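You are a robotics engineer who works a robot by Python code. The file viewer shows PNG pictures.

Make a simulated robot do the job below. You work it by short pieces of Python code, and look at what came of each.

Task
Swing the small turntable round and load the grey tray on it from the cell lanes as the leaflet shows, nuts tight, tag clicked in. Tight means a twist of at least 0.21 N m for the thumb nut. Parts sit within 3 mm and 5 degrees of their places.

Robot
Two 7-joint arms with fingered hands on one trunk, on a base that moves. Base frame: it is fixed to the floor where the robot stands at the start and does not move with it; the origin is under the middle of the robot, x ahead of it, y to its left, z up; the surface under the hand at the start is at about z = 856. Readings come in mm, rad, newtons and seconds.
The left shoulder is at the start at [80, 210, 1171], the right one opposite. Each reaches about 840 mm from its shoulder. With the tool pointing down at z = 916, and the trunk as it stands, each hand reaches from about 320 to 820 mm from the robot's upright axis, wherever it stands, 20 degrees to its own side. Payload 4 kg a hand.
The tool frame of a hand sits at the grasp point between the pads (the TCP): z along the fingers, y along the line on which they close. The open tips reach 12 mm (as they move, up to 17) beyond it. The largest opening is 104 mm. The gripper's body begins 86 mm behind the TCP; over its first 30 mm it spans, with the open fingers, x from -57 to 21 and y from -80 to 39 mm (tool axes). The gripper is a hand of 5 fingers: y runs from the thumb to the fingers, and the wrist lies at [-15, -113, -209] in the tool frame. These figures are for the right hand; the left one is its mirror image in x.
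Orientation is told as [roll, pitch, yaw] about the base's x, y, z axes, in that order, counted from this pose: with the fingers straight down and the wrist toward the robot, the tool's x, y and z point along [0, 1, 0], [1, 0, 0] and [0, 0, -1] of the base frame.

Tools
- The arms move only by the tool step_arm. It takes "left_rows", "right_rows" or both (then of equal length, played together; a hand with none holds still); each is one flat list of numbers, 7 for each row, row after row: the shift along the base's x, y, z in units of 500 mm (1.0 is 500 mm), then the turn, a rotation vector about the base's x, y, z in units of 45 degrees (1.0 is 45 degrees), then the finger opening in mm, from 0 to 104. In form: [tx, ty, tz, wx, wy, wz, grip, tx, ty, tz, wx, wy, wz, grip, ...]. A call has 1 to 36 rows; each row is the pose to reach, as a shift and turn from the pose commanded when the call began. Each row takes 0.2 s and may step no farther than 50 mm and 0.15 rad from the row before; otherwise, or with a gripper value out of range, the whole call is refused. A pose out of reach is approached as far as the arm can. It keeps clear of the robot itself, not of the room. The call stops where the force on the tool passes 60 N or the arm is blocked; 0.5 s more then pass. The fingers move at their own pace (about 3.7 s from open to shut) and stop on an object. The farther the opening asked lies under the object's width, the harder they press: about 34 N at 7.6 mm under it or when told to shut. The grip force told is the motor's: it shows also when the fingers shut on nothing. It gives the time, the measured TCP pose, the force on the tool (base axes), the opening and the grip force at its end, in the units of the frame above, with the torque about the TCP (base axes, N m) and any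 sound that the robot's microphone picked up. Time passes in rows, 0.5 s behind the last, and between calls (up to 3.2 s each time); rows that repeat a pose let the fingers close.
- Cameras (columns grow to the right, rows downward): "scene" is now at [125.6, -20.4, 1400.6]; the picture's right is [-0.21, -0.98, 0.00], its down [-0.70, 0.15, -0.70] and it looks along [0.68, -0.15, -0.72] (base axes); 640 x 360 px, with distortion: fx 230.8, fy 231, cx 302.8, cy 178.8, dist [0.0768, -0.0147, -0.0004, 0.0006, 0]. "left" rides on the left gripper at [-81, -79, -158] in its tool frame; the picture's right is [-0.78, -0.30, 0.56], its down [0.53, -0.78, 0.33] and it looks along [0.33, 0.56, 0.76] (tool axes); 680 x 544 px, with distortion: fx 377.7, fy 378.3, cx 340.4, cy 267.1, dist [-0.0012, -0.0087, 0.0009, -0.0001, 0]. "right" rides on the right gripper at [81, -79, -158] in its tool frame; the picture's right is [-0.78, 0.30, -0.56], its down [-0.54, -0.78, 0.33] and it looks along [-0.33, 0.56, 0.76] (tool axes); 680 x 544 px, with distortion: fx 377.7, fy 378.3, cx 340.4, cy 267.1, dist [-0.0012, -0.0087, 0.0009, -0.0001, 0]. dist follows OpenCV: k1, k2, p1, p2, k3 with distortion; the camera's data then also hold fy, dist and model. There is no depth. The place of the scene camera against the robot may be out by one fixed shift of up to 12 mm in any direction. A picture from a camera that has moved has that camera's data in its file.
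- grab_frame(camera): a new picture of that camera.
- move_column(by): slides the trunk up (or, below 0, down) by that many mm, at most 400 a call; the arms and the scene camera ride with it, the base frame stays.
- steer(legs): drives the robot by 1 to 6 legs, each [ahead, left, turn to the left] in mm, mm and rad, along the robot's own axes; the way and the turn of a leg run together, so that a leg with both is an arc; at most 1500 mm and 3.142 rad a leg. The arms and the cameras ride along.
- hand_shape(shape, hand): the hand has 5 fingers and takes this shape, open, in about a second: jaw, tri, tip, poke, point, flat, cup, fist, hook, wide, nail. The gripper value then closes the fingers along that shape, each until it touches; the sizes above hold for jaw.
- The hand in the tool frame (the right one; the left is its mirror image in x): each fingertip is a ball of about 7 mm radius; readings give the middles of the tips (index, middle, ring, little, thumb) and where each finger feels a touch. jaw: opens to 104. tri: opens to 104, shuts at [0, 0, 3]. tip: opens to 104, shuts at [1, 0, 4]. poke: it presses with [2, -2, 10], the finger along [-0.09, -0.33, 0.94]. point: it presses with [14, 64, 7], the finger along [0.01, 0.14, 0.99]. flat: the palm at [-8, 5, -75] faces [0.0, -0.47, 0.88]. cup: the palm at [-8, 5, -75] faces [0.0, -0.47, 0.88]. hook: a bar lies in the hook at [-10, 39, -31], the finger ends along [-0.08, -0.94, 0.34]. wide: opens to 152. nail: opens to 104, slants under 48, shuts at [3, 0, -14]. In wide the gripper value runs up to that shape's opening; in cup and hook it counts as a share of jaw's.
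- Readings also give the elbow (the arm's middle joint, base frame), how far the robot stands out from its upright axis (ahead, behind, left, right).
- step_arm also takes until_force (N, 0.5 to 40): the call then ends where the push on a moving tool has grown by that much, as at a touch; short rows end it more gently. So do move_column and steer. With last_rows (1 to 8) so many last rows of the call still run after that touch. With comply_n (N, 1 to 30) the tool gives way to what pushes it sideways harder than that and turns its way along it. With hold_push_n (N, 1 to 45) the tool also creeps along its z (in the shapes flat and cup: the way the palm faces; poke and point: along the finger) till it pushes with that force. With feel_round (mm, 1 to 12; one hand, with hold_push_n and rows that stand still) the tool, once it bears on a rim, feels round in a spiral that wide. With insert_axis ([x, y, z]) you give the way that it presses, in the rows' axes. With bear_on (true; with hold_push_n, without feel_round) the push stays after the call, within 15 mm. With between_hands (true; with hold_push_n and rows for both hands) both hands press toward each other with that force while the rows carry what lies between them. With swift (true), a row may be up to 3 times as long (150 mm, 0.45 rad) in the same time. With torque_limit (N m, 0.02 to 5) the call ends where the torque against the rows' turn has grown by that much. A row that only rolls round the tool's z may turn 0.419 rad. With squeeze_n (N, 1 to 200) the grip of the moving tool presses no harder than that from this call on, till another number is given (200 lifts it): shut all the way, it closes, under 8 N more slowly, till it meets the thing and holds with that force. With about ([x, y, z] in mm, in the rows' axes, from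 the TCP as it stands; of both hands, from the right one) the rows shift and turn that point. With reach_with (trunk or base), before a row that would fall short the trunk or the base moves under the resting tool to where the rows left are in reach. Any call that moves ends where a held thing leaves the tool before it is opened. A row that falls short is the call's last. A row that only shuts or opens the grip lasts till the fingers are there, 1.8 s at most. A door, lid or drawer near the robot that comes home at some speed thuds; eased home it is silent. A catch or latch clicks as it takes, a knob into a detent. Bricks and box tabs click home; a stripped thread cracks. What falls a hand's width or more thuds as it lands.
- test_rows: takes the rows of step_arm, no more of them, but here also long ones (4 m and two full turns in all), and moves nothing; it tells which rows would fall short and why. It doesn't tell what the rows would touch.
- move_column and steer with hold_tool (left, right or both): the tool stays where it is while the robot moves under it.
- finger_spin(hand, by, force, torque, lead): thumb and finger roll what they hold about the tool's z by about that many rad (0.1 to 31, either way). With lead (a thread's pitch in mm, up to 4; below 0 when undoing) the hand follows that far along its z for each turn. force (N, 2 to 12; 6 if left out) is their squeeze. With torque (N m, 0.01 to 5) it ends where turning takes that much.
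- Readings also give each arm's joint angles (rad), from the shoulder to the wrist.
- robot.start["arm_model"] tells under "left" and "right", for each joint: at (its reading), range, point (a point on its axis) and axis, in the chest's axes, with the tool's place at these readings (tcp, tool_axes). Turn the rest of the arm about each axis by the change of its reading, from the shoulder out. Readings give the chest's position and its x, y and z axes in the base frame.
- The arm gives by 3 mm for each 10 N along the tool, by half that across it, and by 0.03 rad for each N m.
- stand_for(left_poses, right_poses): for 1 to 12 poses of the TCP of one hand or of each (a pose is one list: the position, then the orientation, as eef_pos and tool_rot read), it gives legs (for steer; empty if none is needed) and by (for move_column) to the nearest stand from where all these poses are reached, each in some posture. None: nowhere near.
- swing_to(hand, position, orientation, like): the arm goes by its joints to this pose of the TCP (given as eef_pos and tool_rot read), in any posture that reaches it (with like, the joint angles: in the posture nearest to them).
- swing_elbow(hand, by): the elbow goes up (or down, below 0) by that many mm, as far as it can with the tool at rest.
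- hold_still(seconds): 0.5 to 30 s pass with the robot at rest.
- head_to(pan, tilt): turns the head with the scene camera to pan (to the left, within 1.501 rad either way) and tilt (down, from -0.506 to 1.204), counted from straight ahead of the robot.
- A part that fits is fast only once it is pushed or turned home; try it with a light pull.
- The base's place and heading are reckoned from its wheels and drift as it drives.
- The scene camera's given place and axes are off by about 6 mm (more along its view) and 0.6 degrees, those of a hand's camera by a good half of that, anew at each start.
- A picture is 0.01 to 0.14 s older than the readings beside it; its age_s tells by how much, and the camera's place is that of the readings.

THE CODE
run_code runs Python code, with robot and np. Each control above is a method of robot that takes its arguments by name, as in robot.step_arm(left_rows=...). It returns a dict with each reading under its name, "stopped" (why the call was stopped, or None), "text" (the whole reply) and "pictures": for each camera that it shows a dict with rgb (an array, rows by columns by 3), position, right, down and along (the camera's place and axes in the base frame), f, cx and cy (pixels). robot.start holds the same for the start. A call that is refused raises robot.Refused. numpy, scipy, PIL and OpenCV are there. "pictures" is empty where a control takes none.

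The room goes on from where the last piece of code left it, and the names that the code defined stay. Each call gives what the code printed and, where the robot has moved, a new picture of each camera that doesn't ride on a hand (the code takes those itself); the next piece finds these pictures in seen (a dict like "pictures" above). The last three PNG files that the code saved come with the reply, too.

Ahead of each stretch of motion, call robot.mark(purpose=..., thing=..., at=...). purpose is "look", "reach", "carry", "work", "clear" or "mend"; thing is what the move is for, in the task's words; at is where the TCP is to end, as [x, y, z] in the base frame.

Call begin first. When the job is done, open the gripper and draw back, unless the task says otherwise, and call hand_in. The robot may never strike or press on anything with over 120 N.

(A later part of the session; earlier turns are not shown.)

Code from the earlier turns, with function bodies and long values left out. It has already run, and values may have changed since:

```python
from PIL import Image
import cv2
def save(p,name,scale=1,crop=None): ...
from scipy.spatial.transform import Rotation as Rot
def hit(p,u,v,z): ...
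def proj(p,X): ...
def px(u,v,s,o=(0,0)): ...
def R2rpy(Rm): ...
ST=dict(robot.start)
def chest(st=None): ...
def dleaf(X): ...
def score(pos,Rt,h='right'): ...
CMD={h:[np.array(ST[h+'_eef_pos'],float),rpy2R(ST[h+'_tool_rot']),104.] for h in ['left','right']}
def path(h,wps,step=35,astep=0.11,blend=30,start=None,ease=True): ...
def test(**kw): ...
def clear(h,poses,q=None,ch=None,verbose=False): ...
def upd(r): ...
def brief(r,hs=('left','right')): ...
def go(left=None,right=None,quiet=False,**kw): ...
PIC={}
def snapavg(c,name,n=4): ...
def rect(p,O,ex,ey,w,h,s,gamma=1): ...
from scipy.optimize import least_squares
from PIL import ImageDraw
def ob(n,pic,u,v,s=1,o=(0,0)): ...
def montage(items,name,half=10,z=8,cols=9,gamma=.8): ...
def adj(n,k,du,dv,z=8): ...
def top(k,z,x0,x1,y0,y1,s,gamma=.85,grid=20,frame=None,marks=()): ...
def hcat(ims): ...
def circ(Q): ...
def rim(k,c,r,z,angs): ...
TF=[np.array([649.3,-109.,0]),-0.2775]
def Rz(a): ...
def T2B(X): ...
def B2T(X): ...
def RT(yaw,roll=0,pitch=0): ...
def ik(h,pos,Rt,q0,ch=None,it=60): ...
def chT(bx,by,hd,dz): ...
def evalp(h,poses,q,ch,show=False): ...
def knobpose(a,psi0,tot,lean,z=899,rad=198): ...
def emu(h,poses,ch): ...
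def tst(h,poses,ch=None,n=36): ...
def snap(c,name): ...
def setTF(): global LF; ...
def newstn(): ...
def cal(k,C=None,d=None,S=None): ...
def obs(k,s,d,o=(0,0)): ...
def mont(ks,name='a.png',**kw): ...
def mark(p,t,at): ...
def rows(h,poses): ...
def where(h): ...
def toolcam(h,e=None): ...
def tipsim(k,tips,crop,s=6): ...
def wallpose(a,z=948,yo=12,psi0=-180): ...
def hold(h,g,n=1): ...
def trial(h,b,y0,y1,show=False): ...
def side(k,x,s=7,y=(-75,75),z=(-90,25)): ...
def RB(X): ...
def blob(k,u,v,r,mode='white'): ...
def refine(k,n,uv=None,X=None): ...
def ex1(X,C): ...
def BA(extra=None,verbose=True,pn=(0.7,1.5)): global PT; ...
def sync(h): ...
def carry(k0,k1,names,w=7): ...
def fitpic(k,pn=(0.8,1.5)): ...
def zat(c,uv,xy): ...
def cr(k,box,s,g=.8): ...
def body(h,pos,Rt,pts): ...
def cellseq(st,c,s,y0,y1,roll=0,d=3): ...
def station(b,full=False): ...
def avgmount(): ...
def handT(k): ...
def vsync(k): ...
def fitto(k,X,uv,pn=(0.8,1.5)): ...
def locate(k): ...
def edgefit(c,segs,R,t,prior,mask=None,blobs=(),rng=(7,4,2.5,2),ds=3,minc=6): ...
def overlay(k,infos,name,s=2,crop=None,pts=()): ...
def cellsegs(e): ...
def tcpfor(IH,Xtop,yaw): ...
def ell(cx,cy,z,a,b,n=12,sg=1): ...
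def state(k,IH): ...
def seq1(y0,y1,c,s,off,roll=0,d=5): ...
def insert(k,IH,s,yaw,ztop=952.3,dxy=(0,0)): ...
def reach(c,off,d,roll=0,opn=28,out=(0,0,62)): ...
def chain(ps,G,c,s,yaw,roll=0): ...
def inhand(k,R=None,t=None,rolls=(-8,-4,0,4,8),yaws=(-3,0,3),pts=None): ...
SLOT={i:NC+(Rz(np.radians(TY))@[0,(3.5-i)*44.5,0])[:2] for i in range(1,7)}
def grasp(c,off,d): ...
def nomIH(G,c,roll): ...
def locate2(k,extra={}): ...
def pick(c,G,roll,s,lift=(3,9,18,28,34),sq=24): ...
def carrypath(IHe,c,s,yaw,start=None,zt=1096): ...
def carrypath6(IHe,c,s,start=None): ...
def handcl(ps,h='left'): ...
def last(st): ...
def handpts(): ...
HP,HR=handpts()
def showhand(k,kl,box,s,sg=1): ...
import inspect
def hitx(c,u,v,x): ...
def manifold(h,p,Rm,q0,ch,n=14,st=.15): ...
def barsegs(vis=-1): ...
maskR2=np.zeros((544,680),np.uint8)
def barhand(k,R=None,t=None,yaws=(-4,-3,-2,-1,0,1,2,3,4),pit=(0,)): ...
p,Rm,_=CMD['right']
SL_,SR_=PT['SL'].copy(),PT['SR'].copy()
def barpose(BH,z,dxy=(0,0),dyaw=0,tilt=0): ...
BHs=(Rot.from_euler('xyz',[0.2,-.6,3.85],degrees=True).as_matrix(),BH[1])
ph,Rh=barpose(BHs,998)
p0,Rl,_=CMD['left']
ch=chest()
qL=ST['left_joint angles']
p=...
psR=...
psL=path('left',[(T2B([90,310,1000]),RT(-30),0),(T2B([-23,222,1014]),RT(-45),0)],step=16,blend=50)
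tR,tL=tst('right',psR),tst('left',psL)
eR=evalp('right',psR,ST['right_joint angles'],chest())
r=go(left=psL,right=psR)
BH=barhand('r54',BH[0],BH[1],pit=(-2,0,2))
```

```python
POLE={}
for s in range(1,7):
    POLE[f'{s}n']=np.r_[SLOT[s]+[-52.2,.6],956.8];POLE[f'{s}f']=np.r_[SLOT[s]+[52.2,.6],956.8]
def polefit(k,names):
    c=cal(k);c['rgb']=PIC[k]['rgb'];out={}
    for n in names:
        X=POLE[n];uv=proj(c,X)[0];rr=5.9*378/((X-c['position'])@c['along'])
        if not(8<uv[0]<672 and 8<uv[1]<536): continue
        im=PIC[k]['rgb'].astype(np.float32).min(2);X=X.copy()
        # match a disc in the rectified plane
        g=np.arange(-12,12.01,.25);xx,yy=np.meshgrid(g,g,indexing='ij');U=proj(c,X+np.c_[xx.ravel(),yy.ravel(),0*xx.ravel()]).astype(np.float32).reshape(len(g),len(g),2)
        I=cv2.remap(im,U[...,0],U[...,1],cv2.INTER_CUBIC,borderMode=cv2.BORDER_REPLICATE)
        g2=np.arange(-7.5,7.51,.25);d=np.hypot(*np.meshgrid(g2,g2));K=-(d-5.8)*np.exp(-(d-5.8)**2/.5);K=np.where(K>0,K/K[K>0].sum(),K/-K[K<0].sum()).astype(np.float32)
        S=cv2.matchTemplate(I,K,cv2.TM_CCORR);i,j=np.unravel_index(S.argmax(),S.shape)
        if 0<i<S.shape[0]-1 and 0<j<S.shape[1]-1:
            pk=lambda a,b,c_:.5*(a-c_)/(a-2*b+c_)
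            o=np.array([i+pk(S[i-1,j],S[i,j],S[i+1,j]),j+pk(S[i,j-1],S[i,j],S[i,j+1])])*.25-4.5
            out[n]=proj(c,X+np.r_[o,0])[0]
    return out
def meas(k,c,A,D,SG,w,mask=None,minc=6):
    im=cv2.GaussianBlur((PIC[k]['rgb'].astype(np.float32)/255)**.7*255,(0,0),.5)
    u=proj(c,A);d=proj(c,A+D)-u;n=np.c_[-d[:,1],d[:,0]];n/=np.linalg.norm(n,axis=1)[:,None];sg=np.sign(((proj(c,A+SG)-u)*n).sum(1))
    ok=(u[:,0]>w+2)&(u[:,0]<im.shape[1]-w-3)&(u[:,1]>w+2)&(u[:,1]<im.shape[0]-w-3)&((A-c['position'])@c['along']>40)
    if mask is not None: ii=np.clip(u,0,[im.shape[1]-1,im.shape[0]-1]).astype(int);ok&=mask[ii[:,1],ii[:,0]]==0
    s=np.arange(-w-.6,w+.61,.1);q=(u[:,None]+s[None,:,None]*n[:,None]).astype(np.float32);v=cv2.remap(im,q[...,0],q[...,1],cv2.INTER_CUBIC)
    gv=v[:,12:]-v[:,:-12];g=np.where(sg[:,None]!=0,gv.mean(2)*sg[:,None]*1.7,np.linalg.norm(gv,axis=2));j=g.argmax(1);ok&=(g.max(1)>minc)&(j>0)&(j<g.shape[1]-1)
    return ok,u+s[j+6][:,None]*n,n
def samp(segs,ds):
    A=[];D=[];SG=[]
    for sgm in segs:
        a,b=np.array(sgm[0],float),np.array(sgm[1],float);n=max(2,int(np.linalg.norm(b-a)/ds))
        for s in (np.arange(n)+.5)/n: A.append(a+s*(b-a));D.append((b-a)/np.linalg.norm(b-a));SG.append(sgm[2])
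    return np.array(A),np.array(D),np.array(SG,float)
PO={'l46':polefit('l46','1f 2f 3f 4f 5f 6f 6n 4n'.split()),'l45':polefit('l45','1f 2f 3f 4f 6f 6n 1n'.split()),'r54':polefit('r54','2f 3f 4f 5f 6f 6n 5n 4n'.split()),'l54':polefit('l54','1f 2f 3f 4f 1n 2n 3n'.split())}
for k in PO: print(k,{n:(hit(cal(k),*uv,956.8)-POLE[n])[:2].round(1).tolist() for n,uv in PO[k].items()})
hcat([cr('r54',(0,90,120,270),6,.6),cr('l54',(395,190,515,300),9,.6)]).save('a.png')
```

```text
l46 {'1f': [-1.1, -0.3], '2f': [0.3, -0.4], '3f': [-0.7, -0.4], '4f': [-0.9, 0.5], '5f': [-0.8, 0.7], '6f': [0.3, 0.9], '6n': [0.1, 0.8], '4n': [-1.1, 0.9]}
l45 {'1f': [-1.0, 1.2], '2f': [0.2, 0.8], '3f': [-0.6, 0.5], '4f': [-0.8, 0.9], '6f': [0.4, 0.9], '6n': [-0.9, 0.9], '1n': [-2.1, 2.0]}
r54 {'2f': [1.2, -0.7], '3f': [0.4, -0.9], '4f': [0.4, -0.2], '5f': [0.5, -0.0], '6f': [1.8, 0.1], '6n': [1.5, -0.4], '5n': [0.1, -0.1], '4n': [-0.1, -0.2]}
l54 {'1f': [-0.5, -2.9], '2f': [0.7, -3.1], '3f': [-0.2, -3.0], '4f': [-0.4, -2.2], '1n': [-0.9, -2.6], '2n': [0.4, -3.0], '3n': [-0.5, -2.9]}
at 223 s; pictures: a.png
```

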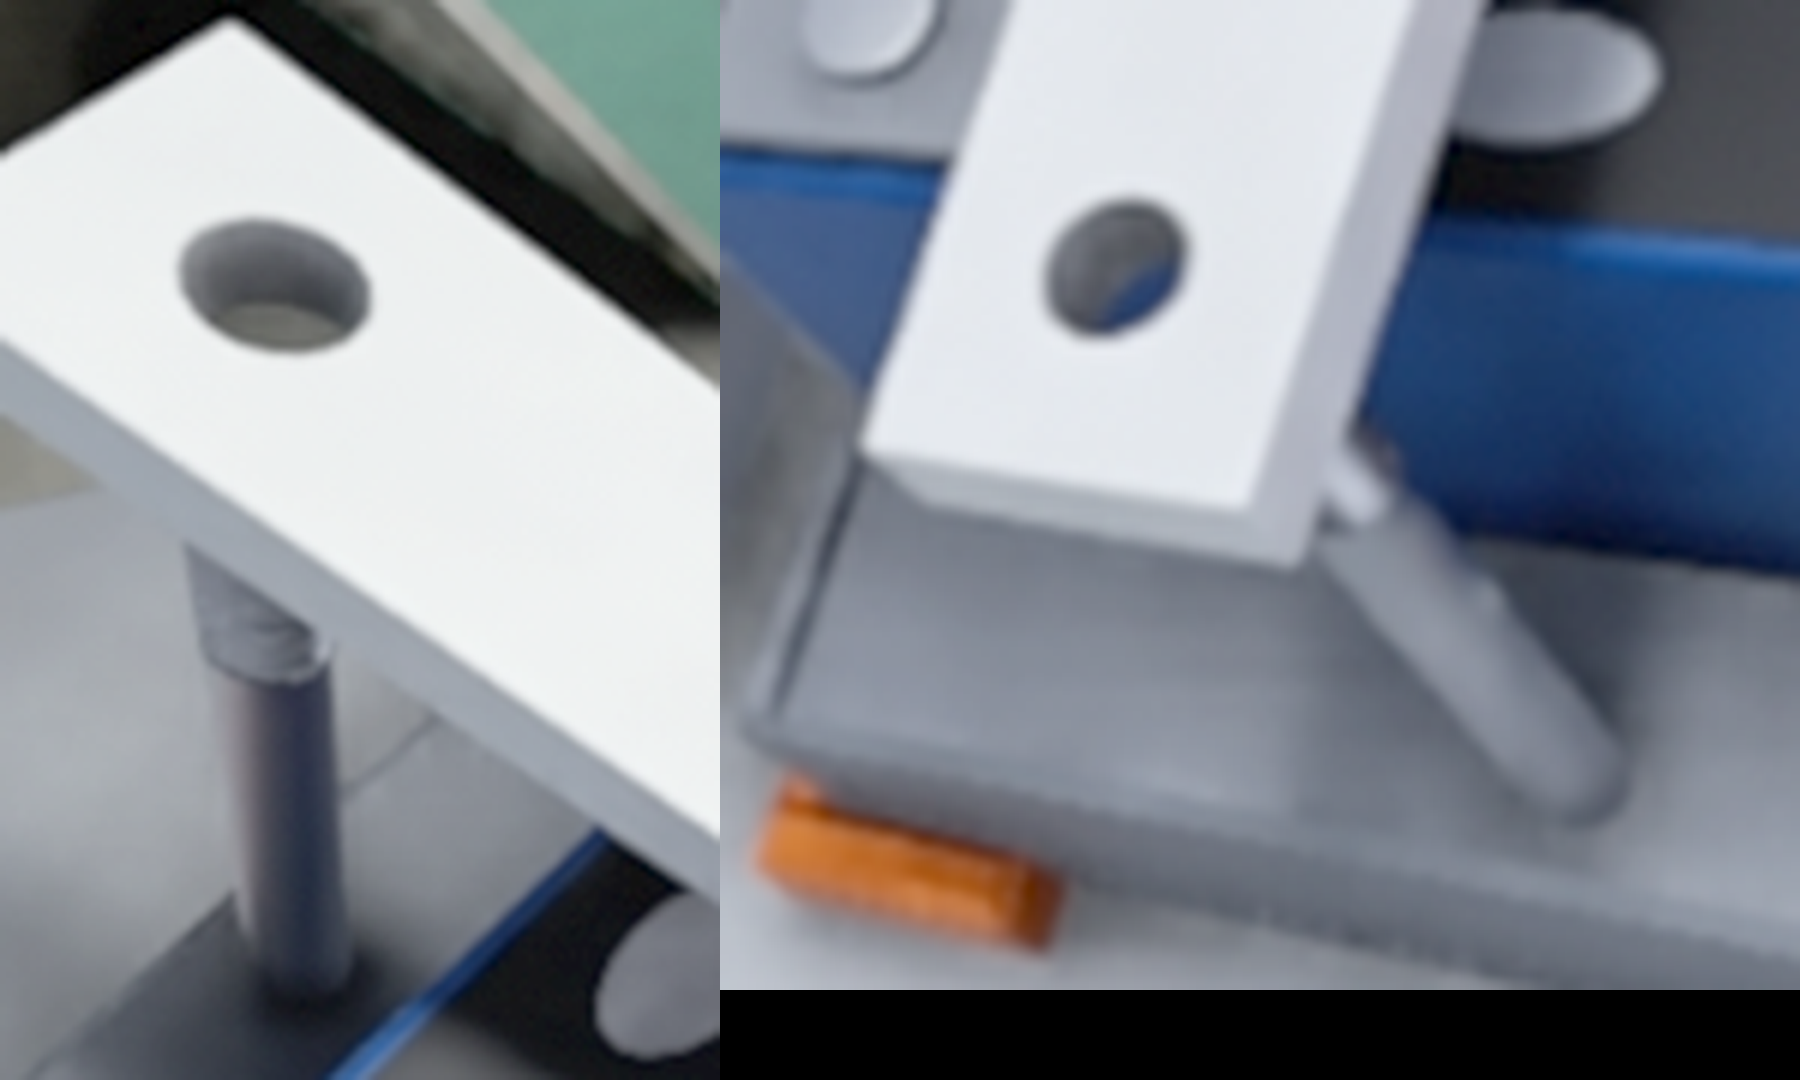

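```python
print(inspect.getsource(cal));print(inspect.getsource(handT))
STUD={'L':SL_.copy(),'R':SR_.copy()}
TOPS=[('l45','R',px(147,433,8,(340,470))),('l46','R',px(233,297,8,(410,460))),('l45','L',px(250,218,10,(210,80)))]
def sil(c,S,zs,r=4.):
    v=(S-c['position'])[:2];v/=np.linalg.norm(v);n=np.array([-v[1],v[0]])
    return np.array([np.r_[S[:2]+sg*r*n,z] for sg in (-1,1) for z in zs])
ks=['l45','l46','r54','l54'];pn=list(POLE);P0=np.array([POLE[n] for n in pn])
SILS=[('l45','R',np.arange(905,956,3.)),('l46','R',np.arange(905,956,3.)),('r54','R',np.arange(905,958,3.)),('l54','L',np.arange(900,958,3.)),('l45','L',np.arange(940,976,3.))]
def unpack(x): return {k:x[6*i:6*i+6] for i,k in enumerate(ks)},dict(zip(pn,P0+np.c_[x[24:48].reshape(12,2),np.zeros(12)])),{'L':np.r_[SL_[:2]+x[48:50],979+x[52]],'R':np.r_[SR_[:2]+x[50:52],979+x[52]]}
x=np.zeros(53);M=[]
for it,w in enumerate((None,3,2,1.5)):
    d,P,S=unpack(x);M=[]
    if w:
        for k,s,zs in SILS:
            c=cal(k,d=d[k]);A=sil(c,S[s],zs);M.append(meas(k,c,A,np.tile([0,0,1.],(len(A),1)),0*A,w,minc=8))
    def f(x):
        d,P,S=unpack(x);C={k:cal(k,d=d[k]) for k in ks};o=[]
        for k in ks: o+=[(proj(C[k],np.array([P[n] for n in PO[k]]))-np.array(list(PO[k].values()))).ravel()/.25,d[k]/np.repeat((.8,1.5),3)]
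        for k,s,uv in TOPS: o.append((proj(C[k],S[s])[0]-uv)/.4)
        for (k,s,zs),(ok,m,n) in zip(SILS,M): o.append(((proj(C[k],sil(C[k],S[s],zs))-m)*n).sum(1)[ok]/.8)
        o+=[x[24:48]/1.5,x[48:53]/1.5,[(np.linalg.norm(S['L']-S['R'])-292)/.3]]
        return np.concatenate(o)
    s_=least_squares(f,x,loss='soft_l1');x=s_.x
d,P,S=unpack(x);print({k:v.round(2) for k,v in d.items()},S,np.linalg.norm(S['L']-S['R']))
for k in ks: PIC[k]['d']=d[k];print(k,np.linalg.norm(proj(cal(k),np.array([P[n] for n in PO[k]]))-np.array(list(PO[k].values())),axis=1).round(2))
for k,s,uv in TOPS: print(k,s,(proj(cal(k),S[s])[0]-uv).round(2))
for (k,s,zs),(ok,m,n) in zip(SILS,M):
    e=((proj(cal(k),sil(cal(k),S[s],zs))-m)*n).sum(1);h=len(zs);print(k,s,np.median(e[:h][ok[:h]]).round(2),ok[:h].sum(),np.median(e[h:][ok[h:]]).round(2),ok[h:].sum())
POLE.update(P);STUD.update(S)
def reloc(k,names):
    for i in range(2):
        po=polefit(k,names.split());X=np.array([POLE[n] for n in po]);U=np.array(list(po.values()))
        s=least_squares(lambda d:np.r_[(proj(cal(k,d=d),X)-U).ravel()/.25,d/np.repeat((.8,1.8),3)],np.zeros(6),loss='soft_l1');PIC[k]['d']=s.x
    print(k,s.x.round(1),dict(zip(po,np.linalg.norm(proj(cal(k),X)-U,axis=1).round(1).tolist())))
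maskL2=np.zeros((544,680),np.uint8);cv2.fillPoly(maskL2,[np.array([(0,340),(120,250),(190,198),(235,198),(300,245),(375,325),(375,395),(300,442),(250,430),(200,405),(120,544),(0,544)])],1)
def barfit(kr,kl,R,t,rng=(6,4,2.5,1.5,1.2),TH=10):
    top_=barsegs(0);x=np.zeros(6);C={kr:cal(kr),kl:cal(kl)}
    def tf(X,x): return (X@cv2.Rodrigues(np.radians(x[3:]))[0].T+x[:3])@R.T+t
    for w in rng:
        M={}
        for k,mask,ex in ((kr,maskR2,[((-160,-13,TH),(160,-13,TH),(0,0,0))]),(kl,maskL2,[((-160,13,TH),(-50,13,TH),(0,0,0)),((-160,-13,TH),(-160,13,TH),(0,0,0))])):
            A,D,SG=samp(top_+(ex if w<2 else []),2.5)
            if k==kl: q=A[:,0]<-45;A,D,SG=A[q],D[q],SG[q]
            W=tf(A,x);ok,m,n=meas(k,C[k],W,tf(A+D,x)-W,tf(A+SG,x)-W,w,mask,8);M[k]=(A[ok],m[ok],n[ok])
        def f(x): return np.concatenate([((proj(C[k],tf(A,x))-m)*n).sum(1)/.5 for k,(A,m,n) in M.items()]+[x/[3,3,2,1.5,2,2]])
        x=least_squares(f,x,loss='cauchy').x
    Rb=R@cv2.Rodrigues(np.radians(x[3:]))[0];tb=t+R@x[:3];inf={}
    for k,(A,m,n) in M.items(): e=((proj(C[k],tf(A,x))-m)*n).sum(1);print(k,len(e),'med',np.median(abs(e)).round(2),'p90',np.percentile(abs(e),90).round(2));inf[k]=dict(uv=proj(C[k],tf(A,x)))
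    print('bar',tb.round(2),'roll,pitch,yaw',Rot.from_matrix(np.array([[0,-1,0],[-1,0,0],[0,0,-1.]]).T@Rb).as_euler('xyz',degrees=True).round(2),'\n hole bottom - stud top: R',(tb+Rb@[146,0,TH]-STUD['R']).round(2),'L',(tb+Rb@[-146,0,TH]-STUD['L']).round(2))
    p,Rm=handT(kr);B=(Rm.T@Rb,Rm.T@(tb-p));print(' in tool',B[1].round(1),Rot.from_matrix(B[0]).as_euler('xyz',degrees=True).round(2));return B,inf
p,Rm=handT('r54');B0=(Rot.from_euler('xyz',[0,0,4.8],degrees=True).as_matrix(),np.array([-5.3,-1.5,-1]))
BH,inf=barfit('r54','l54',Rm@B0[0],p+Rm@B0[1])
hcat([overlay('r54',[inf['r54']],None,2.2,(0,80,520,520),pts=proj(cal('r54'),sil(cal('r54'),STUD['R'],[900,930,962]))),overlay('l54',[inf['l54']],None,3.3,(380,0,560,300),pts=proj(cal('l54'),sil(cal('l54'),STUD['L'],[900,930,962])))]).save('a.png')
```

```text
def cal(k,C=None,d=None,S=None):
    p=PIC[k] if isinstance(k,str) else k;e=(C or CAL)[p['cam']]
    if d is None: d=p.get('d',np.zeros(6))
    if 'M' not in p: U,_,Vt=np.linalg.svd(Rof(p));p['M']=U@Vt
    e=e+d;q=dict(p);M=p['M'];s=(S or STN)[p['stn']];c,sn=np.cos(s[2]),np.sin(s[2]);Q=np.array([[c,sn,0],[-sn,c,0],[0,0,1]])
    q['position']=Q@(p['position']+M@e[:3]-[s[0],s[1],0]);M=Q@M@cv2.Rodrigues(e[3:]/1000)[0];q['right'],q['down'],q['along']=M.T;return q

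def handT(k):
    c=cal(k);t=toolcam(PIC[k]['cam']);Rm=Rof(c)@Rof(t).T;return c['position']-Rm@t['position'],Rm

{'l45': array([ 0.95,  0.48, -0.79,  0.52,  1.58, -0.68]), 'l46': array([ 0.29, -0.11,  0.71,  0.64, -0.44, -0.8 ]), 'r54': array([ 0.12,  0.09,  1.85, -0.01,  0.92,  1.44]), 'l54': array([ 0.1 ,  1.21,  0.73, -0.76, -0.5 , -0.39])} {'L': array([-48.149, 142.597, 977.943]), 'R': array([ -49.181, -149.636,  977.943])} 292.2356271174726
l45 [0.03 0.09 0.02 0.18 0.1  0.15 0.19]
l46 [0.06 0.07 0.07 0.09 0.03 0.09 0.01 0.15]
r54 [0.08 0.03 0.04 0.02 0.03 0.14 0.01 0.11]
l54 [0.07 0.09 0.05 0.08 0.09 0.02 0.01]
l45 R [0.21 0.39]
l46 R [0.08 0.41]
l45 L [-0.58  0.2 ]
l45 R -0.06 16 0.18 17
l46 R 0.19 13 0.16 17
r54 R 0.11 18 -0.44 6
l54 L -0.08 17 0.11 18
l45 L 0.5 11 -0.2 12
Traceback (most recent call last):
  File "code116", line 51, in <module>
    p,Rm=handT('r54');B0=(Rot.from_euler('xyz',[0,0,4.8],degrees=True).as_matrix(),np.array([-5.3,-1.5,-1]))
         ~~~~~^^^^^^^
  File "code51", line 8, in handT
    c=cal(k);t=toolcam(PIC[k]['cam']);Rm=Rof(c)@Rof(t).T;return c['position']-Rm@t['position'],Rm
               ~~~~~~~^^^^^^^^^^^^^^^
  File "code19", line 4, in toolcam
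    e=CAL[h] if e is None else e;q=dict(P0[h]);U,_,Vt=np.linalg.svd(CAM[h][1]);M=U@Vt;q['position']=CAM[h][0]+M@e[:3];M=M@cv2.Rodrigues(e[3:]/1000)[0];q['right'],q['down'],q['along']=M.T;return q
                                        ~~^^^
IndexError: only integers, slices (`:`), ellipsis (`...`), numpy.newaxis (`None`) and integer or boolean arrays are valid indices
at 223 s; pictures: none, as the robot has not moved
```

```python
P0={h:{k:v for k,v in PIC[n].items() if k in ('f','cx','cy','fy','dist','model','rgb')} for h,n in (('left','l0'),('right','r0'),('scene','s0'))}
import types
used=set()
for n_,f_ in list(globals().items()):
    if isinstance(f_,types.FunctionType) and f_.__globals__ is globals():
        st_=[f_.__code__]
        while st_:
            co=st_.pop();used|=set(co.co_names);st_+=[c_ for c_ in co.co_consts if isinstance(c_,types.CodeType)]
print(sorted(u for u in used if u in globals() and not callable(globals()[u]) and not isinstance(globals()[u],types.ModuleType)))
p,Rm=handT('r54');print(p);B0=(Rot.from_euler('xyz',[0,0,4.8],degrees=True).as_matrix(),np.array([-5.3,-1.5,-1]))
BH,inf=barfit('r54','l54',Rm@B0[0],p+Rm@B0[1])
hcat([overlay('r54',[inf['r54']],None,2.2,(0,80,520,520),pts=proj(cal('r54'),sil(cal('r54'),STUD['R'],[900,930,962]))),overlay('l54',[inf['l54']],None,3.3,(380,0,560,300),pts=proj(cal('l54'),sil(cal('l54'),STUD['L'],[900,930,962])))]).save('a.png')
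```

```text
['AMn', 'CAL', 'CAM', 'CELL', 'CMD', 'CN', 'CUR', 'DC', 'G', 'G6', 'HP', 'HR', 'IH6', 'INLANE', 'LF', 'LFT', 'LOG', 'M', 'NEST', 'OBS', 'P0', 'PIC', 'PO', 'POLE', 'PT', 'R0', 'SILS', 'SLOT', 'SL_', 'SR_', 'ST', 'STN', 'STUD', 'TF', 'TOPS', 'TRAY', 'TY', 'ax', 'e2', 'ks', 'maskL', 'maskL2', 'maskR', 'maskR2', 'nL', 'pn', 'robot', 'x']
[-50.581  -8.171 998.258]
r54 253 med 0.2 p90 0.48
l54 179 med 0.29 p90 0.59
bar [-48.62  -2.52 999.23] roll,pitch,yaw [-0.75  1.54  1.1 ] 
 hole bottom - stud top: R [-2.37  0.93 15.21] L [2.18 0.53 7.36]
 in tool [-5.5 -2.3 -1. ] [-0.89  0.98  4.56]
at 223 s; pictures: a.png
```

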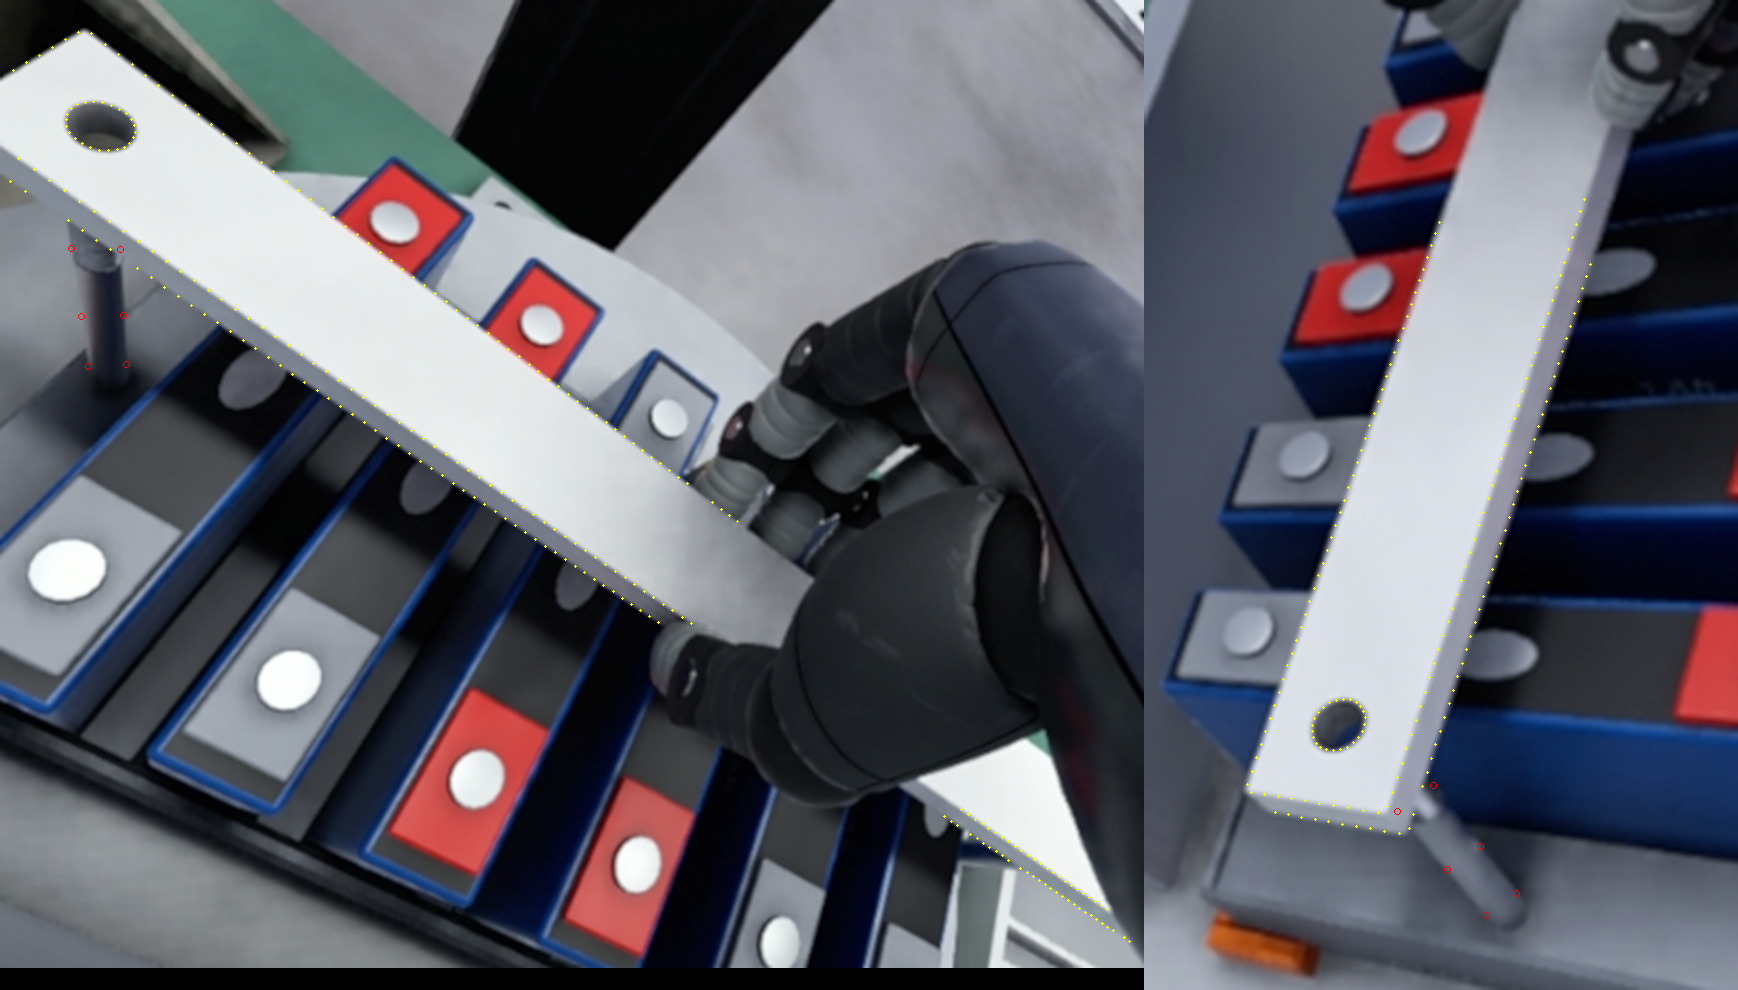

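```python
SL_,SR_=STUD['L'].copy(),STUD['R'].copy()
def corr(h,k,target):
    """command that shifts the hand by (target - seen pose), relative to the present command"""
    vsync(k);return target
vsync('r54')
pt,Rt_=barpose(BH,990.8)
r=go(right=path('right',[(pt,Rt_,0)],step=3.5,astep=.012,ease=False),quiet=True);where('right')
def barcheck(n,BH,lnames='1f 2f 3f 4f 1n 2n 3n',rnames='2f 3f 4f 5f 6f 6n 5n 4n'):
    kr,kl='r'+n,'l'+n;snapavg('right',kr,3);snapavg('left',kl,3);PIC[kl]['d']=PIC['l54']['d'].copy();reloc(kr,rnames);reloc(kl,lnames)
    p,Rm=handT(kr);print('hand',p.round(2),np.degrees(R2rpy(Rm)).round(2),'cmd',B2T(CMD['right'][0]).round(2),np.degrees(R2rpy(Rz(-TF[1])@CMD['right'][1])).round(2));B,inf=barfit(kr,kl,Rm@BH[0],p+Rm@BH[1],rng=(9,6,4,2.5,1.5,1.2))
    hcat([overlay(kr,[inf[kr]],None,2.2,(0,80,520,520),pts=proj(cal(kr),sil(cal(kr),STUD['R'],[900,930,962]))),overlay(kl,[inf[kl]],None,3.3,(380,0,580,300),pts=proj(cal(kl),sil(cal(kl),STUD['L'],[900,930,962])))]).save('a.png');return B
BH=barcheck('55',BH)
```

```text
seen hand at [-50.6  -8.2 998.3] [   0.6    0.1 -176.5]
right T pos [-50.6 -11.1 990.5] rpy [  -0.6    0.6 -175.4] F [-0.3 -0.7 -0.7] Tq [-0.02  0.02 -0.01] w 20.8 gf 12.9 tips [[5.8, 16.8, 3.5], [-10.7, 15.7, 3.8], [-26.9, 14.9, -0.1], [-43.0, 13.9, -12.0], [0.3, -20.3, 2.7]]
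r55 [ 1.   1.4  1.4 -0.5  0.6 -0.4] {'2f': 0.1, '3f': 0.0, '4f': 0.0, '5f': 0.0, '6f': 0.1, '6n': 0.2, '5n': 0.1, '4n': 0.1}
l55 [-0.2  1.   0.6 -1.3 -0.4 -0.1] {'1f': 0.1, '2f': 0.1, '3f': 0.2, '4f': 0.0, '1n': 0.1, '2n': 0.0, '3n': 0.0}
hand [-50.51  -9.39 989.8 ] [  -0.68    0.55 -175.49] cmd [-50.52  -9.17 989.66] [  -0.9     0.96 -175.64]
r55 244 med 0.17 p90 0.5
l55 180 med 0.32 p90 0.7
bar [-48.65  -3.7  990.97] roll,pitch,yaw [-0.55  0.34  0.02] 
 hole bottom - stud top: R [ 0.38 -0.12  3.88] L [-0.54 -0.36  2.17]
 in tool [-5.5 -2.3 -1.1] [-1.05  1.06  4.53]
at 224 s; pictures: scene, a.png
```

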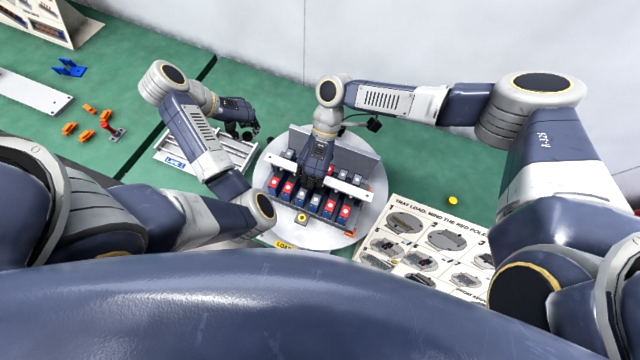

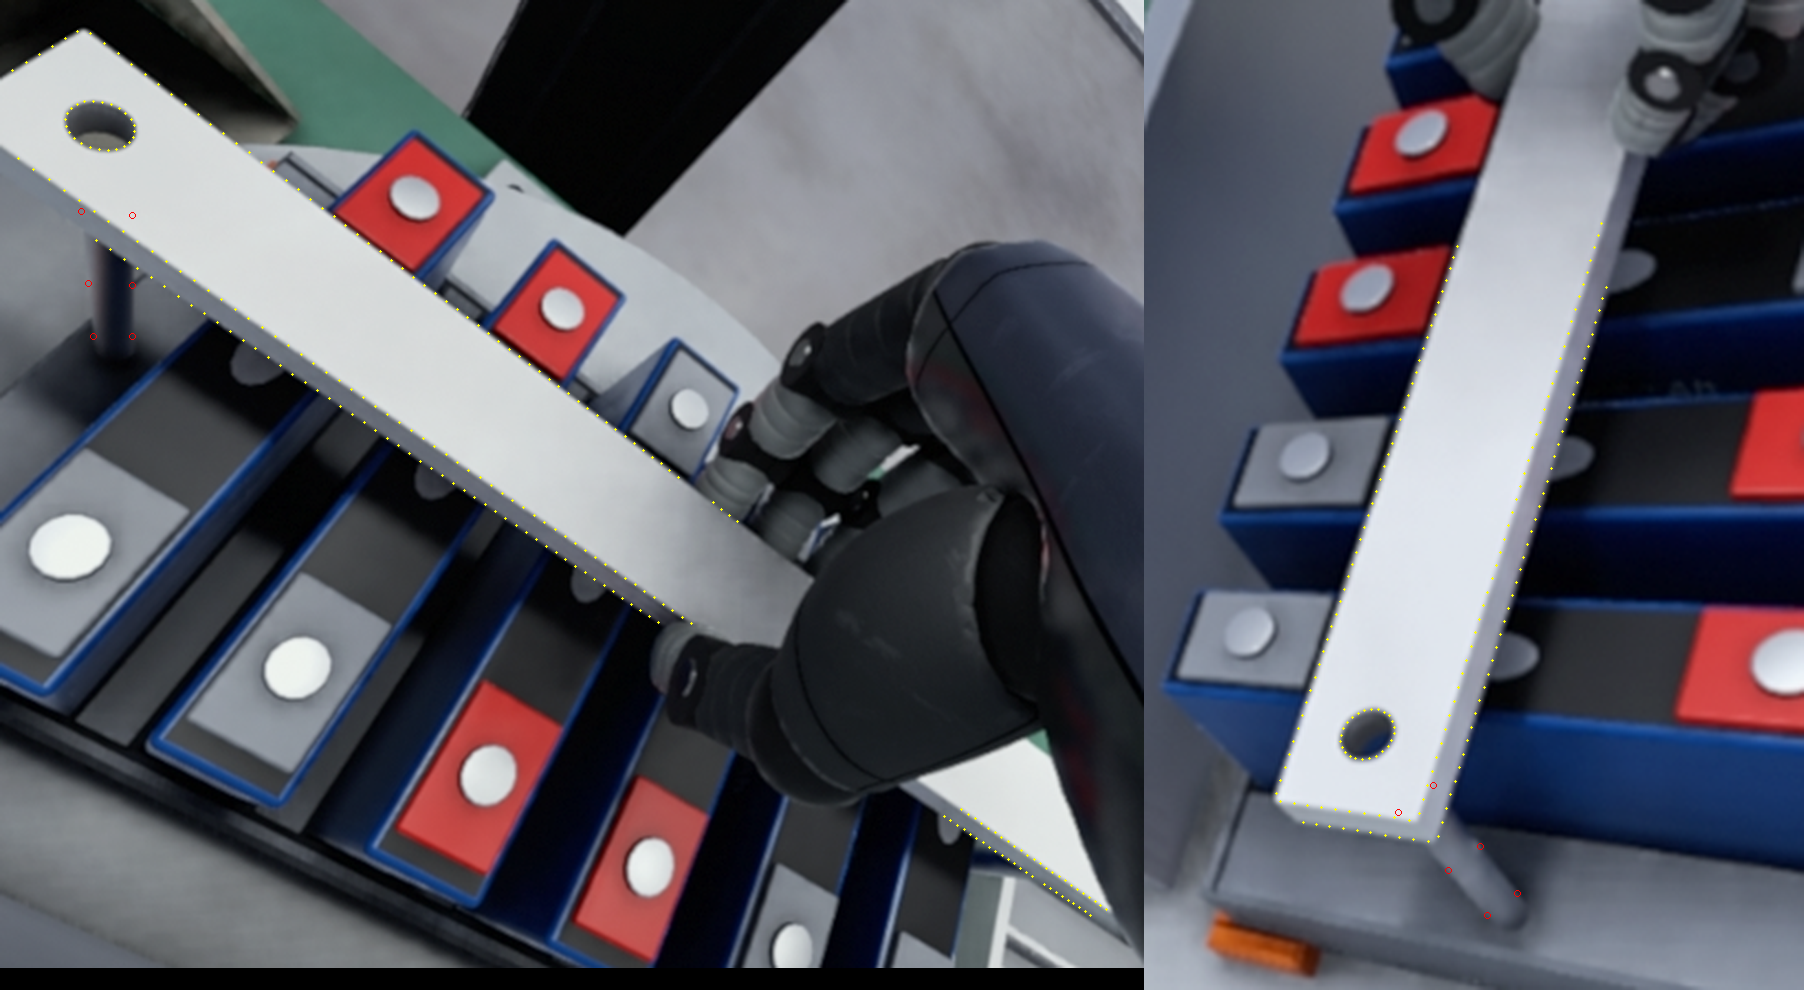

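```python
p,Rm,_=CMD['right']
r=go(right=[(p-[0,0,z],Rm,0) for z in (1.5,3,4.5,6,7.5,9,11,13)],until_force=4,quiet=True);where('right')
BH=barcheck('56',BH)
```

```text
right T pos [-50.6 -11.1 976.5] rpy [  -0.5    0.6 -175.4] F [-0.   0.5 -1.9] Tq [-0.03 -0.02 -0.02] w 21.0 gf 12.8 tips [[5.8, 16.8, 3.5], [-10.7, 15.7, 3.8], [-26.9, 14.9, -0.1], [-43.0, 13.9, -12.0], [0.3, -20.3, 2.7]]
r56 [ 1.2  0.8  0.9 -0.3  0.6  1.1] {'2f': 0.1, '3f': 0.1, '4f': 0.0, '5f': 0.0, '6f': 0.0, '6n': 0.2, '5n': 0.0, '4n': 0.1}
l56 [-0.1  1.1  0.6 -1.1 -0.3 -0.1] {'1f': 0.1, '2f': 0.1, '3f': 0.1, '4f': 0.1, '1n': 0.1, '2n': 0.0, '3n': 0.0}
hand [-50.11  -9.86 975.35] [  -0.63    0.56 -175.47] cmd [-50.52  -9.17 976.66] [  -0.9     0.96 -175.64]
r56 252 med 0.2 p90 0.47
l56 179 med 0.39 p90 0.71
bar [-48.19  -4.04 976.56] roll,pitch,yaw [-0.48  0.36 -0.05] 
 hole bottom - stud top: R [  1.02  -0.47 -10.46] L [ -0.25  -0.7  -12.3 ]
 in tool [-5.7 -2.4 -1.1] [-0.99  1.03  4.48]
at 226 s; pictures: scene, a.png
```

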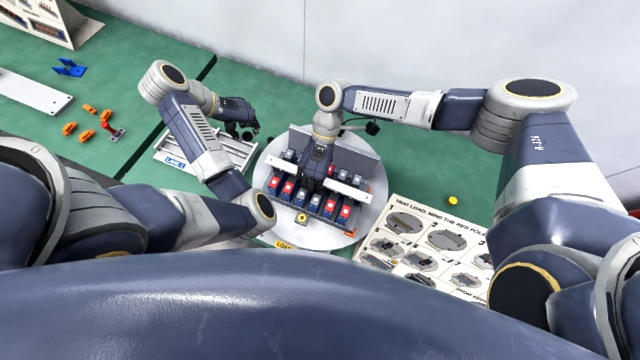

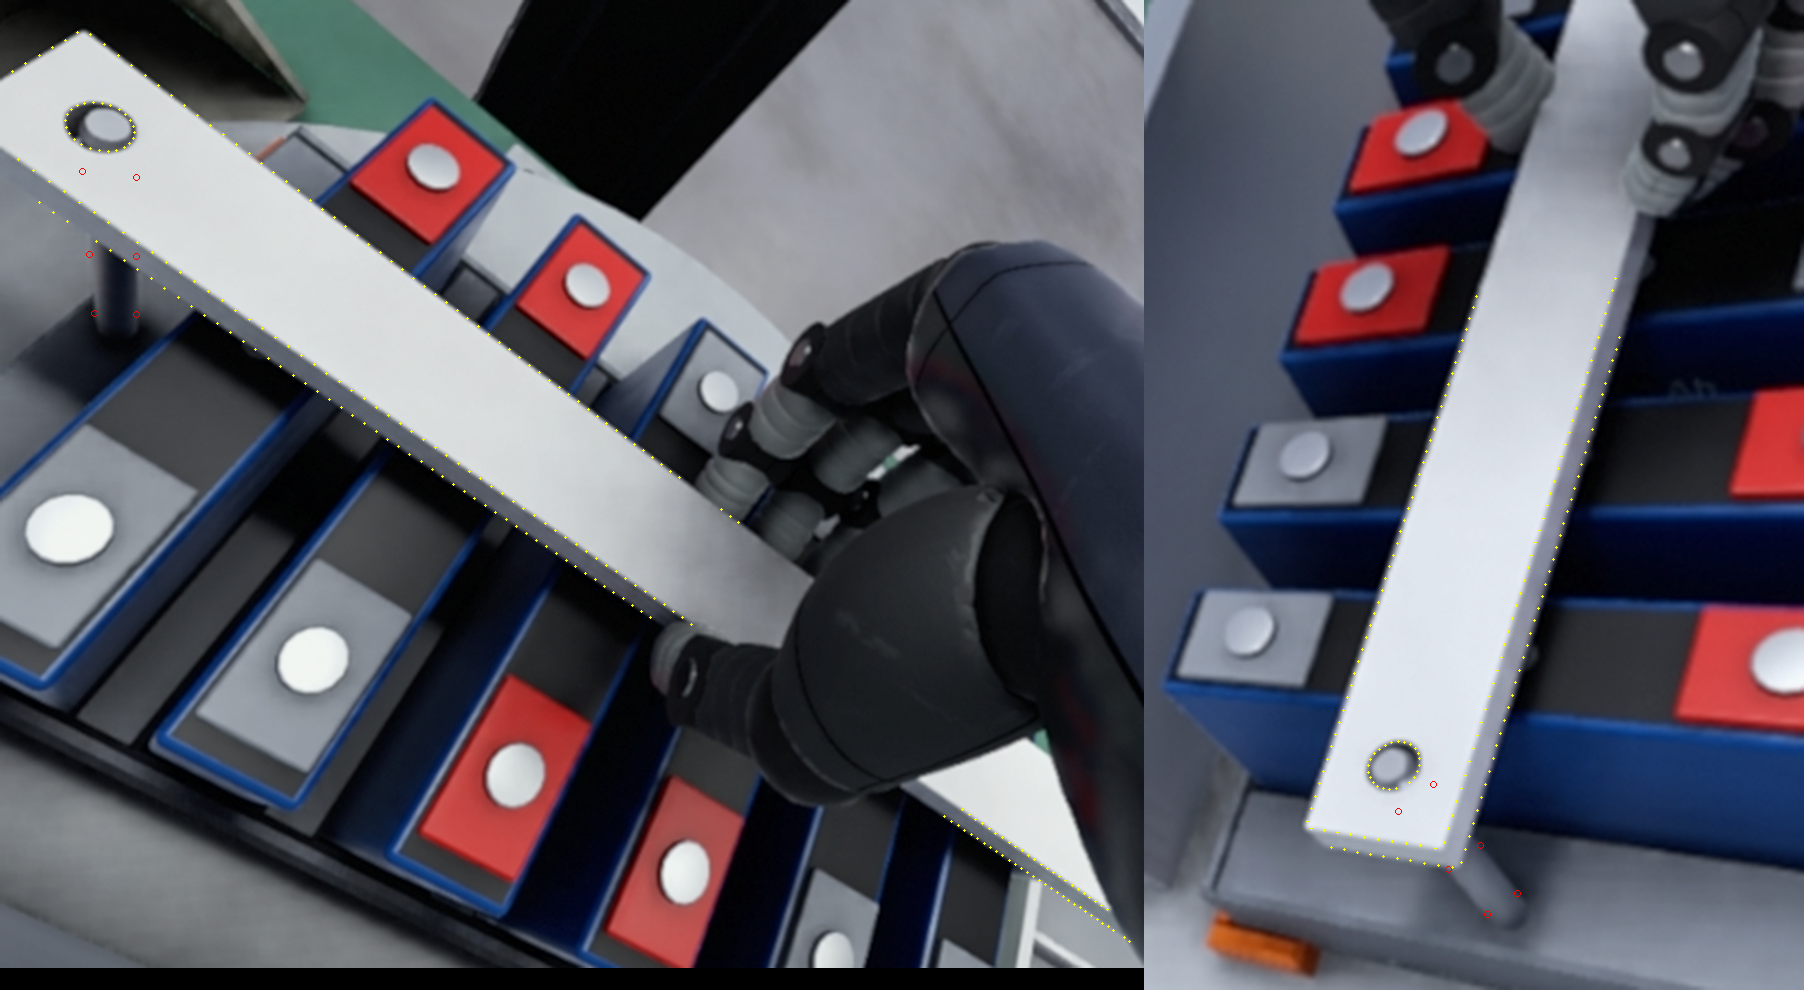

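```python
p,Rm,_=CMD['right'];dxy=Rz(TF[1])@[-.4,.5,0]
r=go(right=[(p+dxy*min(1,z/5)-[0,0,z],Rm,0) for z in (2.5,5.5,8.5,11,12.5,13.5)],quiet=True);where('right');print(ST.get('right_touch'))
BH=barcheck('57',BH,lnames='1f 2f 3f 1n 2n 3n')
```

```text
right T pos [-52.1  -9.  964.5] rpy [  -0.6    0.6 -175.4] F [0.8 0.1 1.3] Tq [-0.01  0.01  0.  ] w 20.7 gf 13.2 tips [[5.8, 16.8, 3.5], [-10.7, 15.7, 3.8], [-28.2, 14.2, -0.1], [-43.0, 13.9, -12.0], [0.3, -20.3, 2.7]]
[[7.9, 13.8, 5.4], [-11.6, 11.3, 6.2], [-27.4, 8.5, 0.7], None, [-0.1, -15.6, 3.3]]
r57 [ 0.4  2.3  1.6 -0.4 -0.3 -0.6] {'2f': 0.0, '3f': 0.0, '4f': 0.1, '5f': 0.1, '6f': 0.1, '6n': 0.1, '5n': 0.1, '4n': 0.1}
l57 [-0.1  1.2  0.7 -1.5 -0.4 -0. ] {'1f': 0.1, '2f': 0.1, '3f': 0.1, '1n': 0.1, '2n': 0.0, '3n': 0.0}
hand [-50.79  -8.66 963.61] [  -0.61    0.49 -175.44] cmd [-50.92  -8.67 963.16] [  -0.9     0.96 -175.64]
r57 245 med 0.18 p90 0.4
l57 176 med 0.32 p90 0.69
bar [-48.91  -3.14 964.56] roll,pitch,yaw [-0.39 -0.02  0.27] 
 hole bottom - stud top: R [ -0.49   0.5  -23.42] L [ -0.13   0.26 -23.33]
 in tool [-5.4 -2.3 -0.9] [-0.83  0.63  4.83]
at 227 s; pictures: scene, a.png
```

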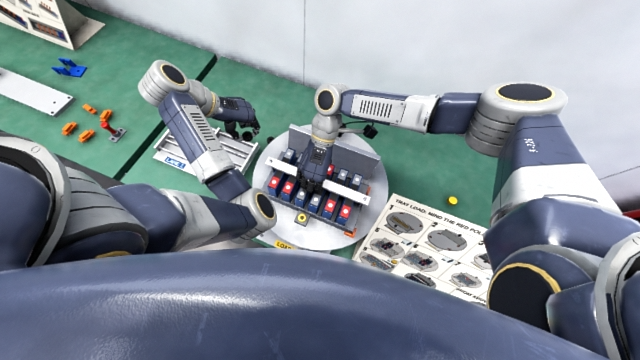

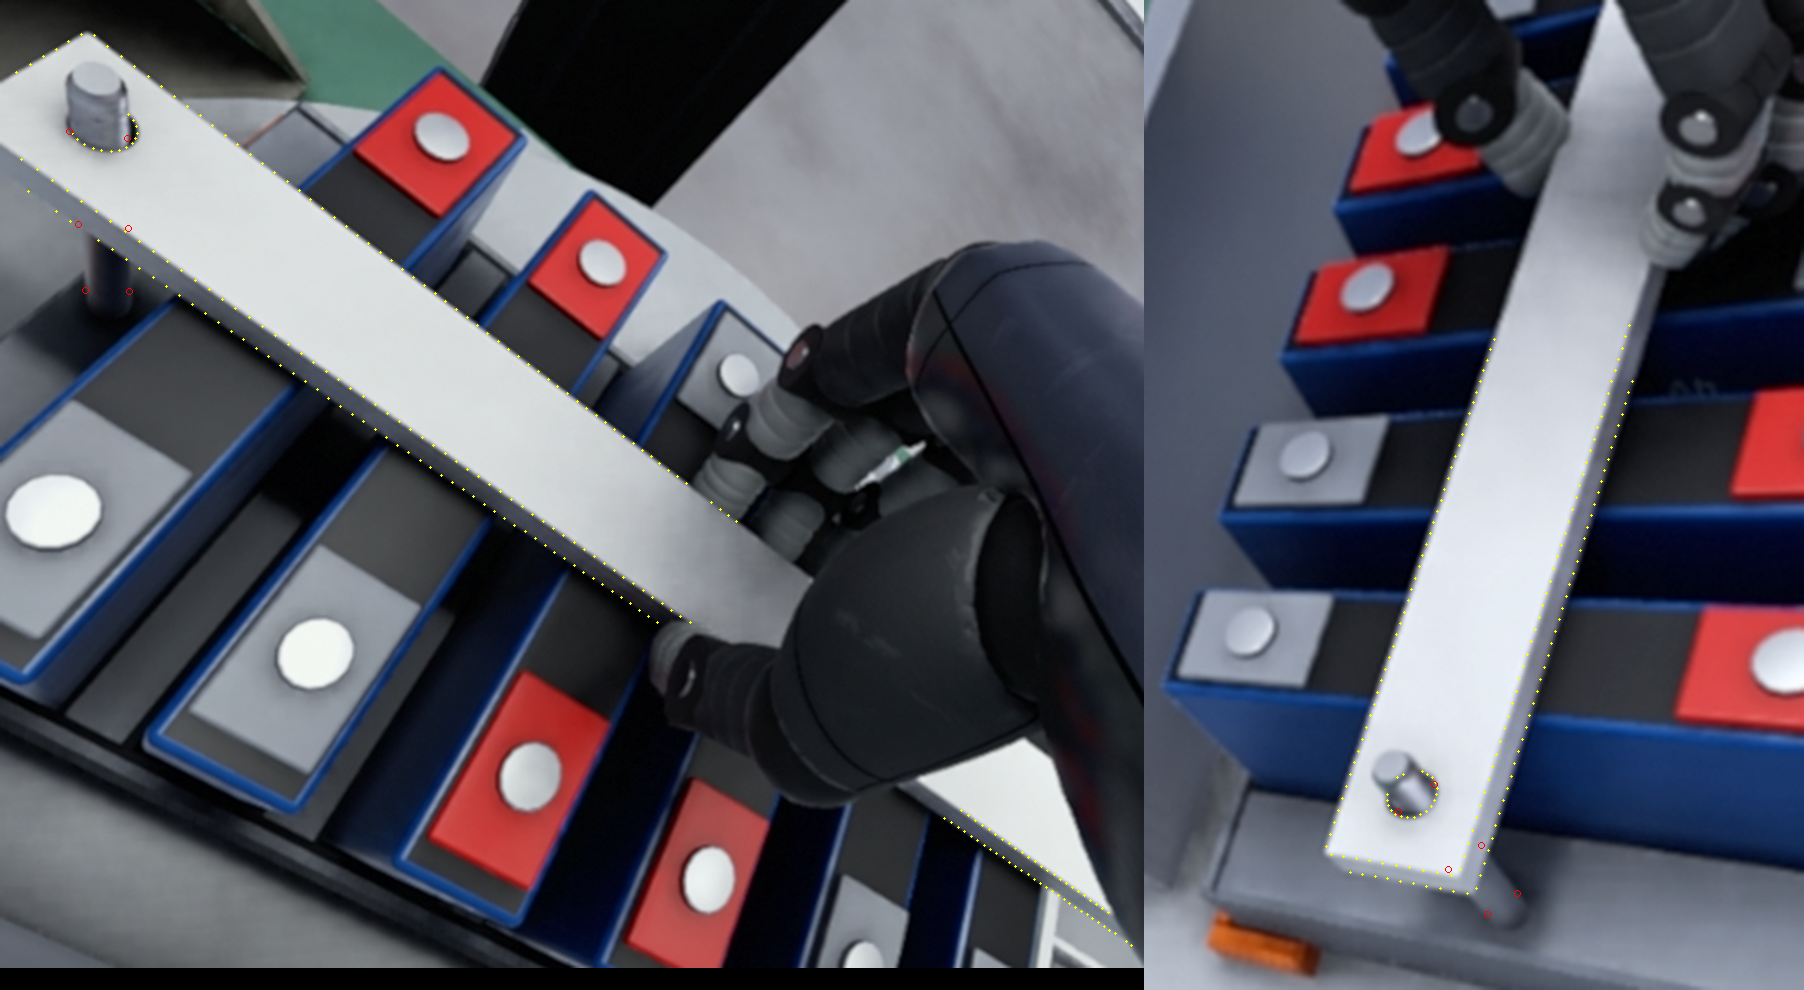

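```python
snapavg('left','l57b',10);PIC['l57b']['d']=PIC['l57']['d']
def tooltop(k,z,half=24,s=18,g=.4,o=(0,0),marks=()):
    c=toolcam(PIC[k]['cam']);c['rgb']=PIC[k]['rgb']
    im=Image.fromarray(rect(c,np.array([o[0]+half,o[1]+half,z]),np.array([-1.,0,0]),np.array([0,-1.,0]),2*half,2*half,s,g));dr=ImageDraw.Draw(im,'RGBA')
    for a in np.arange(-200,201,5):
        u=(o[0]+half-a)*s;v=(o[1]+half-a)*s;al=130 if a==0 else 40
        dr.line([u,0,u,im.height],fill=(255,255,0,al));dr.line([0,v,im.width,v],fill=(255,255,0,al));dr.text((u+2,2),str(a),fill=(255,0,255));dr.text((2,v+2),str(a),fill=(255,0,255))
    for m in marks:
        u,v=(o[0]+half-m[0])*s,(o[1]+half-m[1])*s;rr=m[2]*s;dr.ellipse([u-rr,v-rr,u+rr,v+rr],outline=(255,0,255))
    return im
hcat([tooltop('l52',-1),tooltop('l57b',-1)]).save('a.png')
hcat([cr('l52',(300,290,390,390),9,.4),cr('l57b',(300,290,390,390),9,.33)]).save('b.png')
```

```text
at 227 s; pictures: a.png, b.png
```

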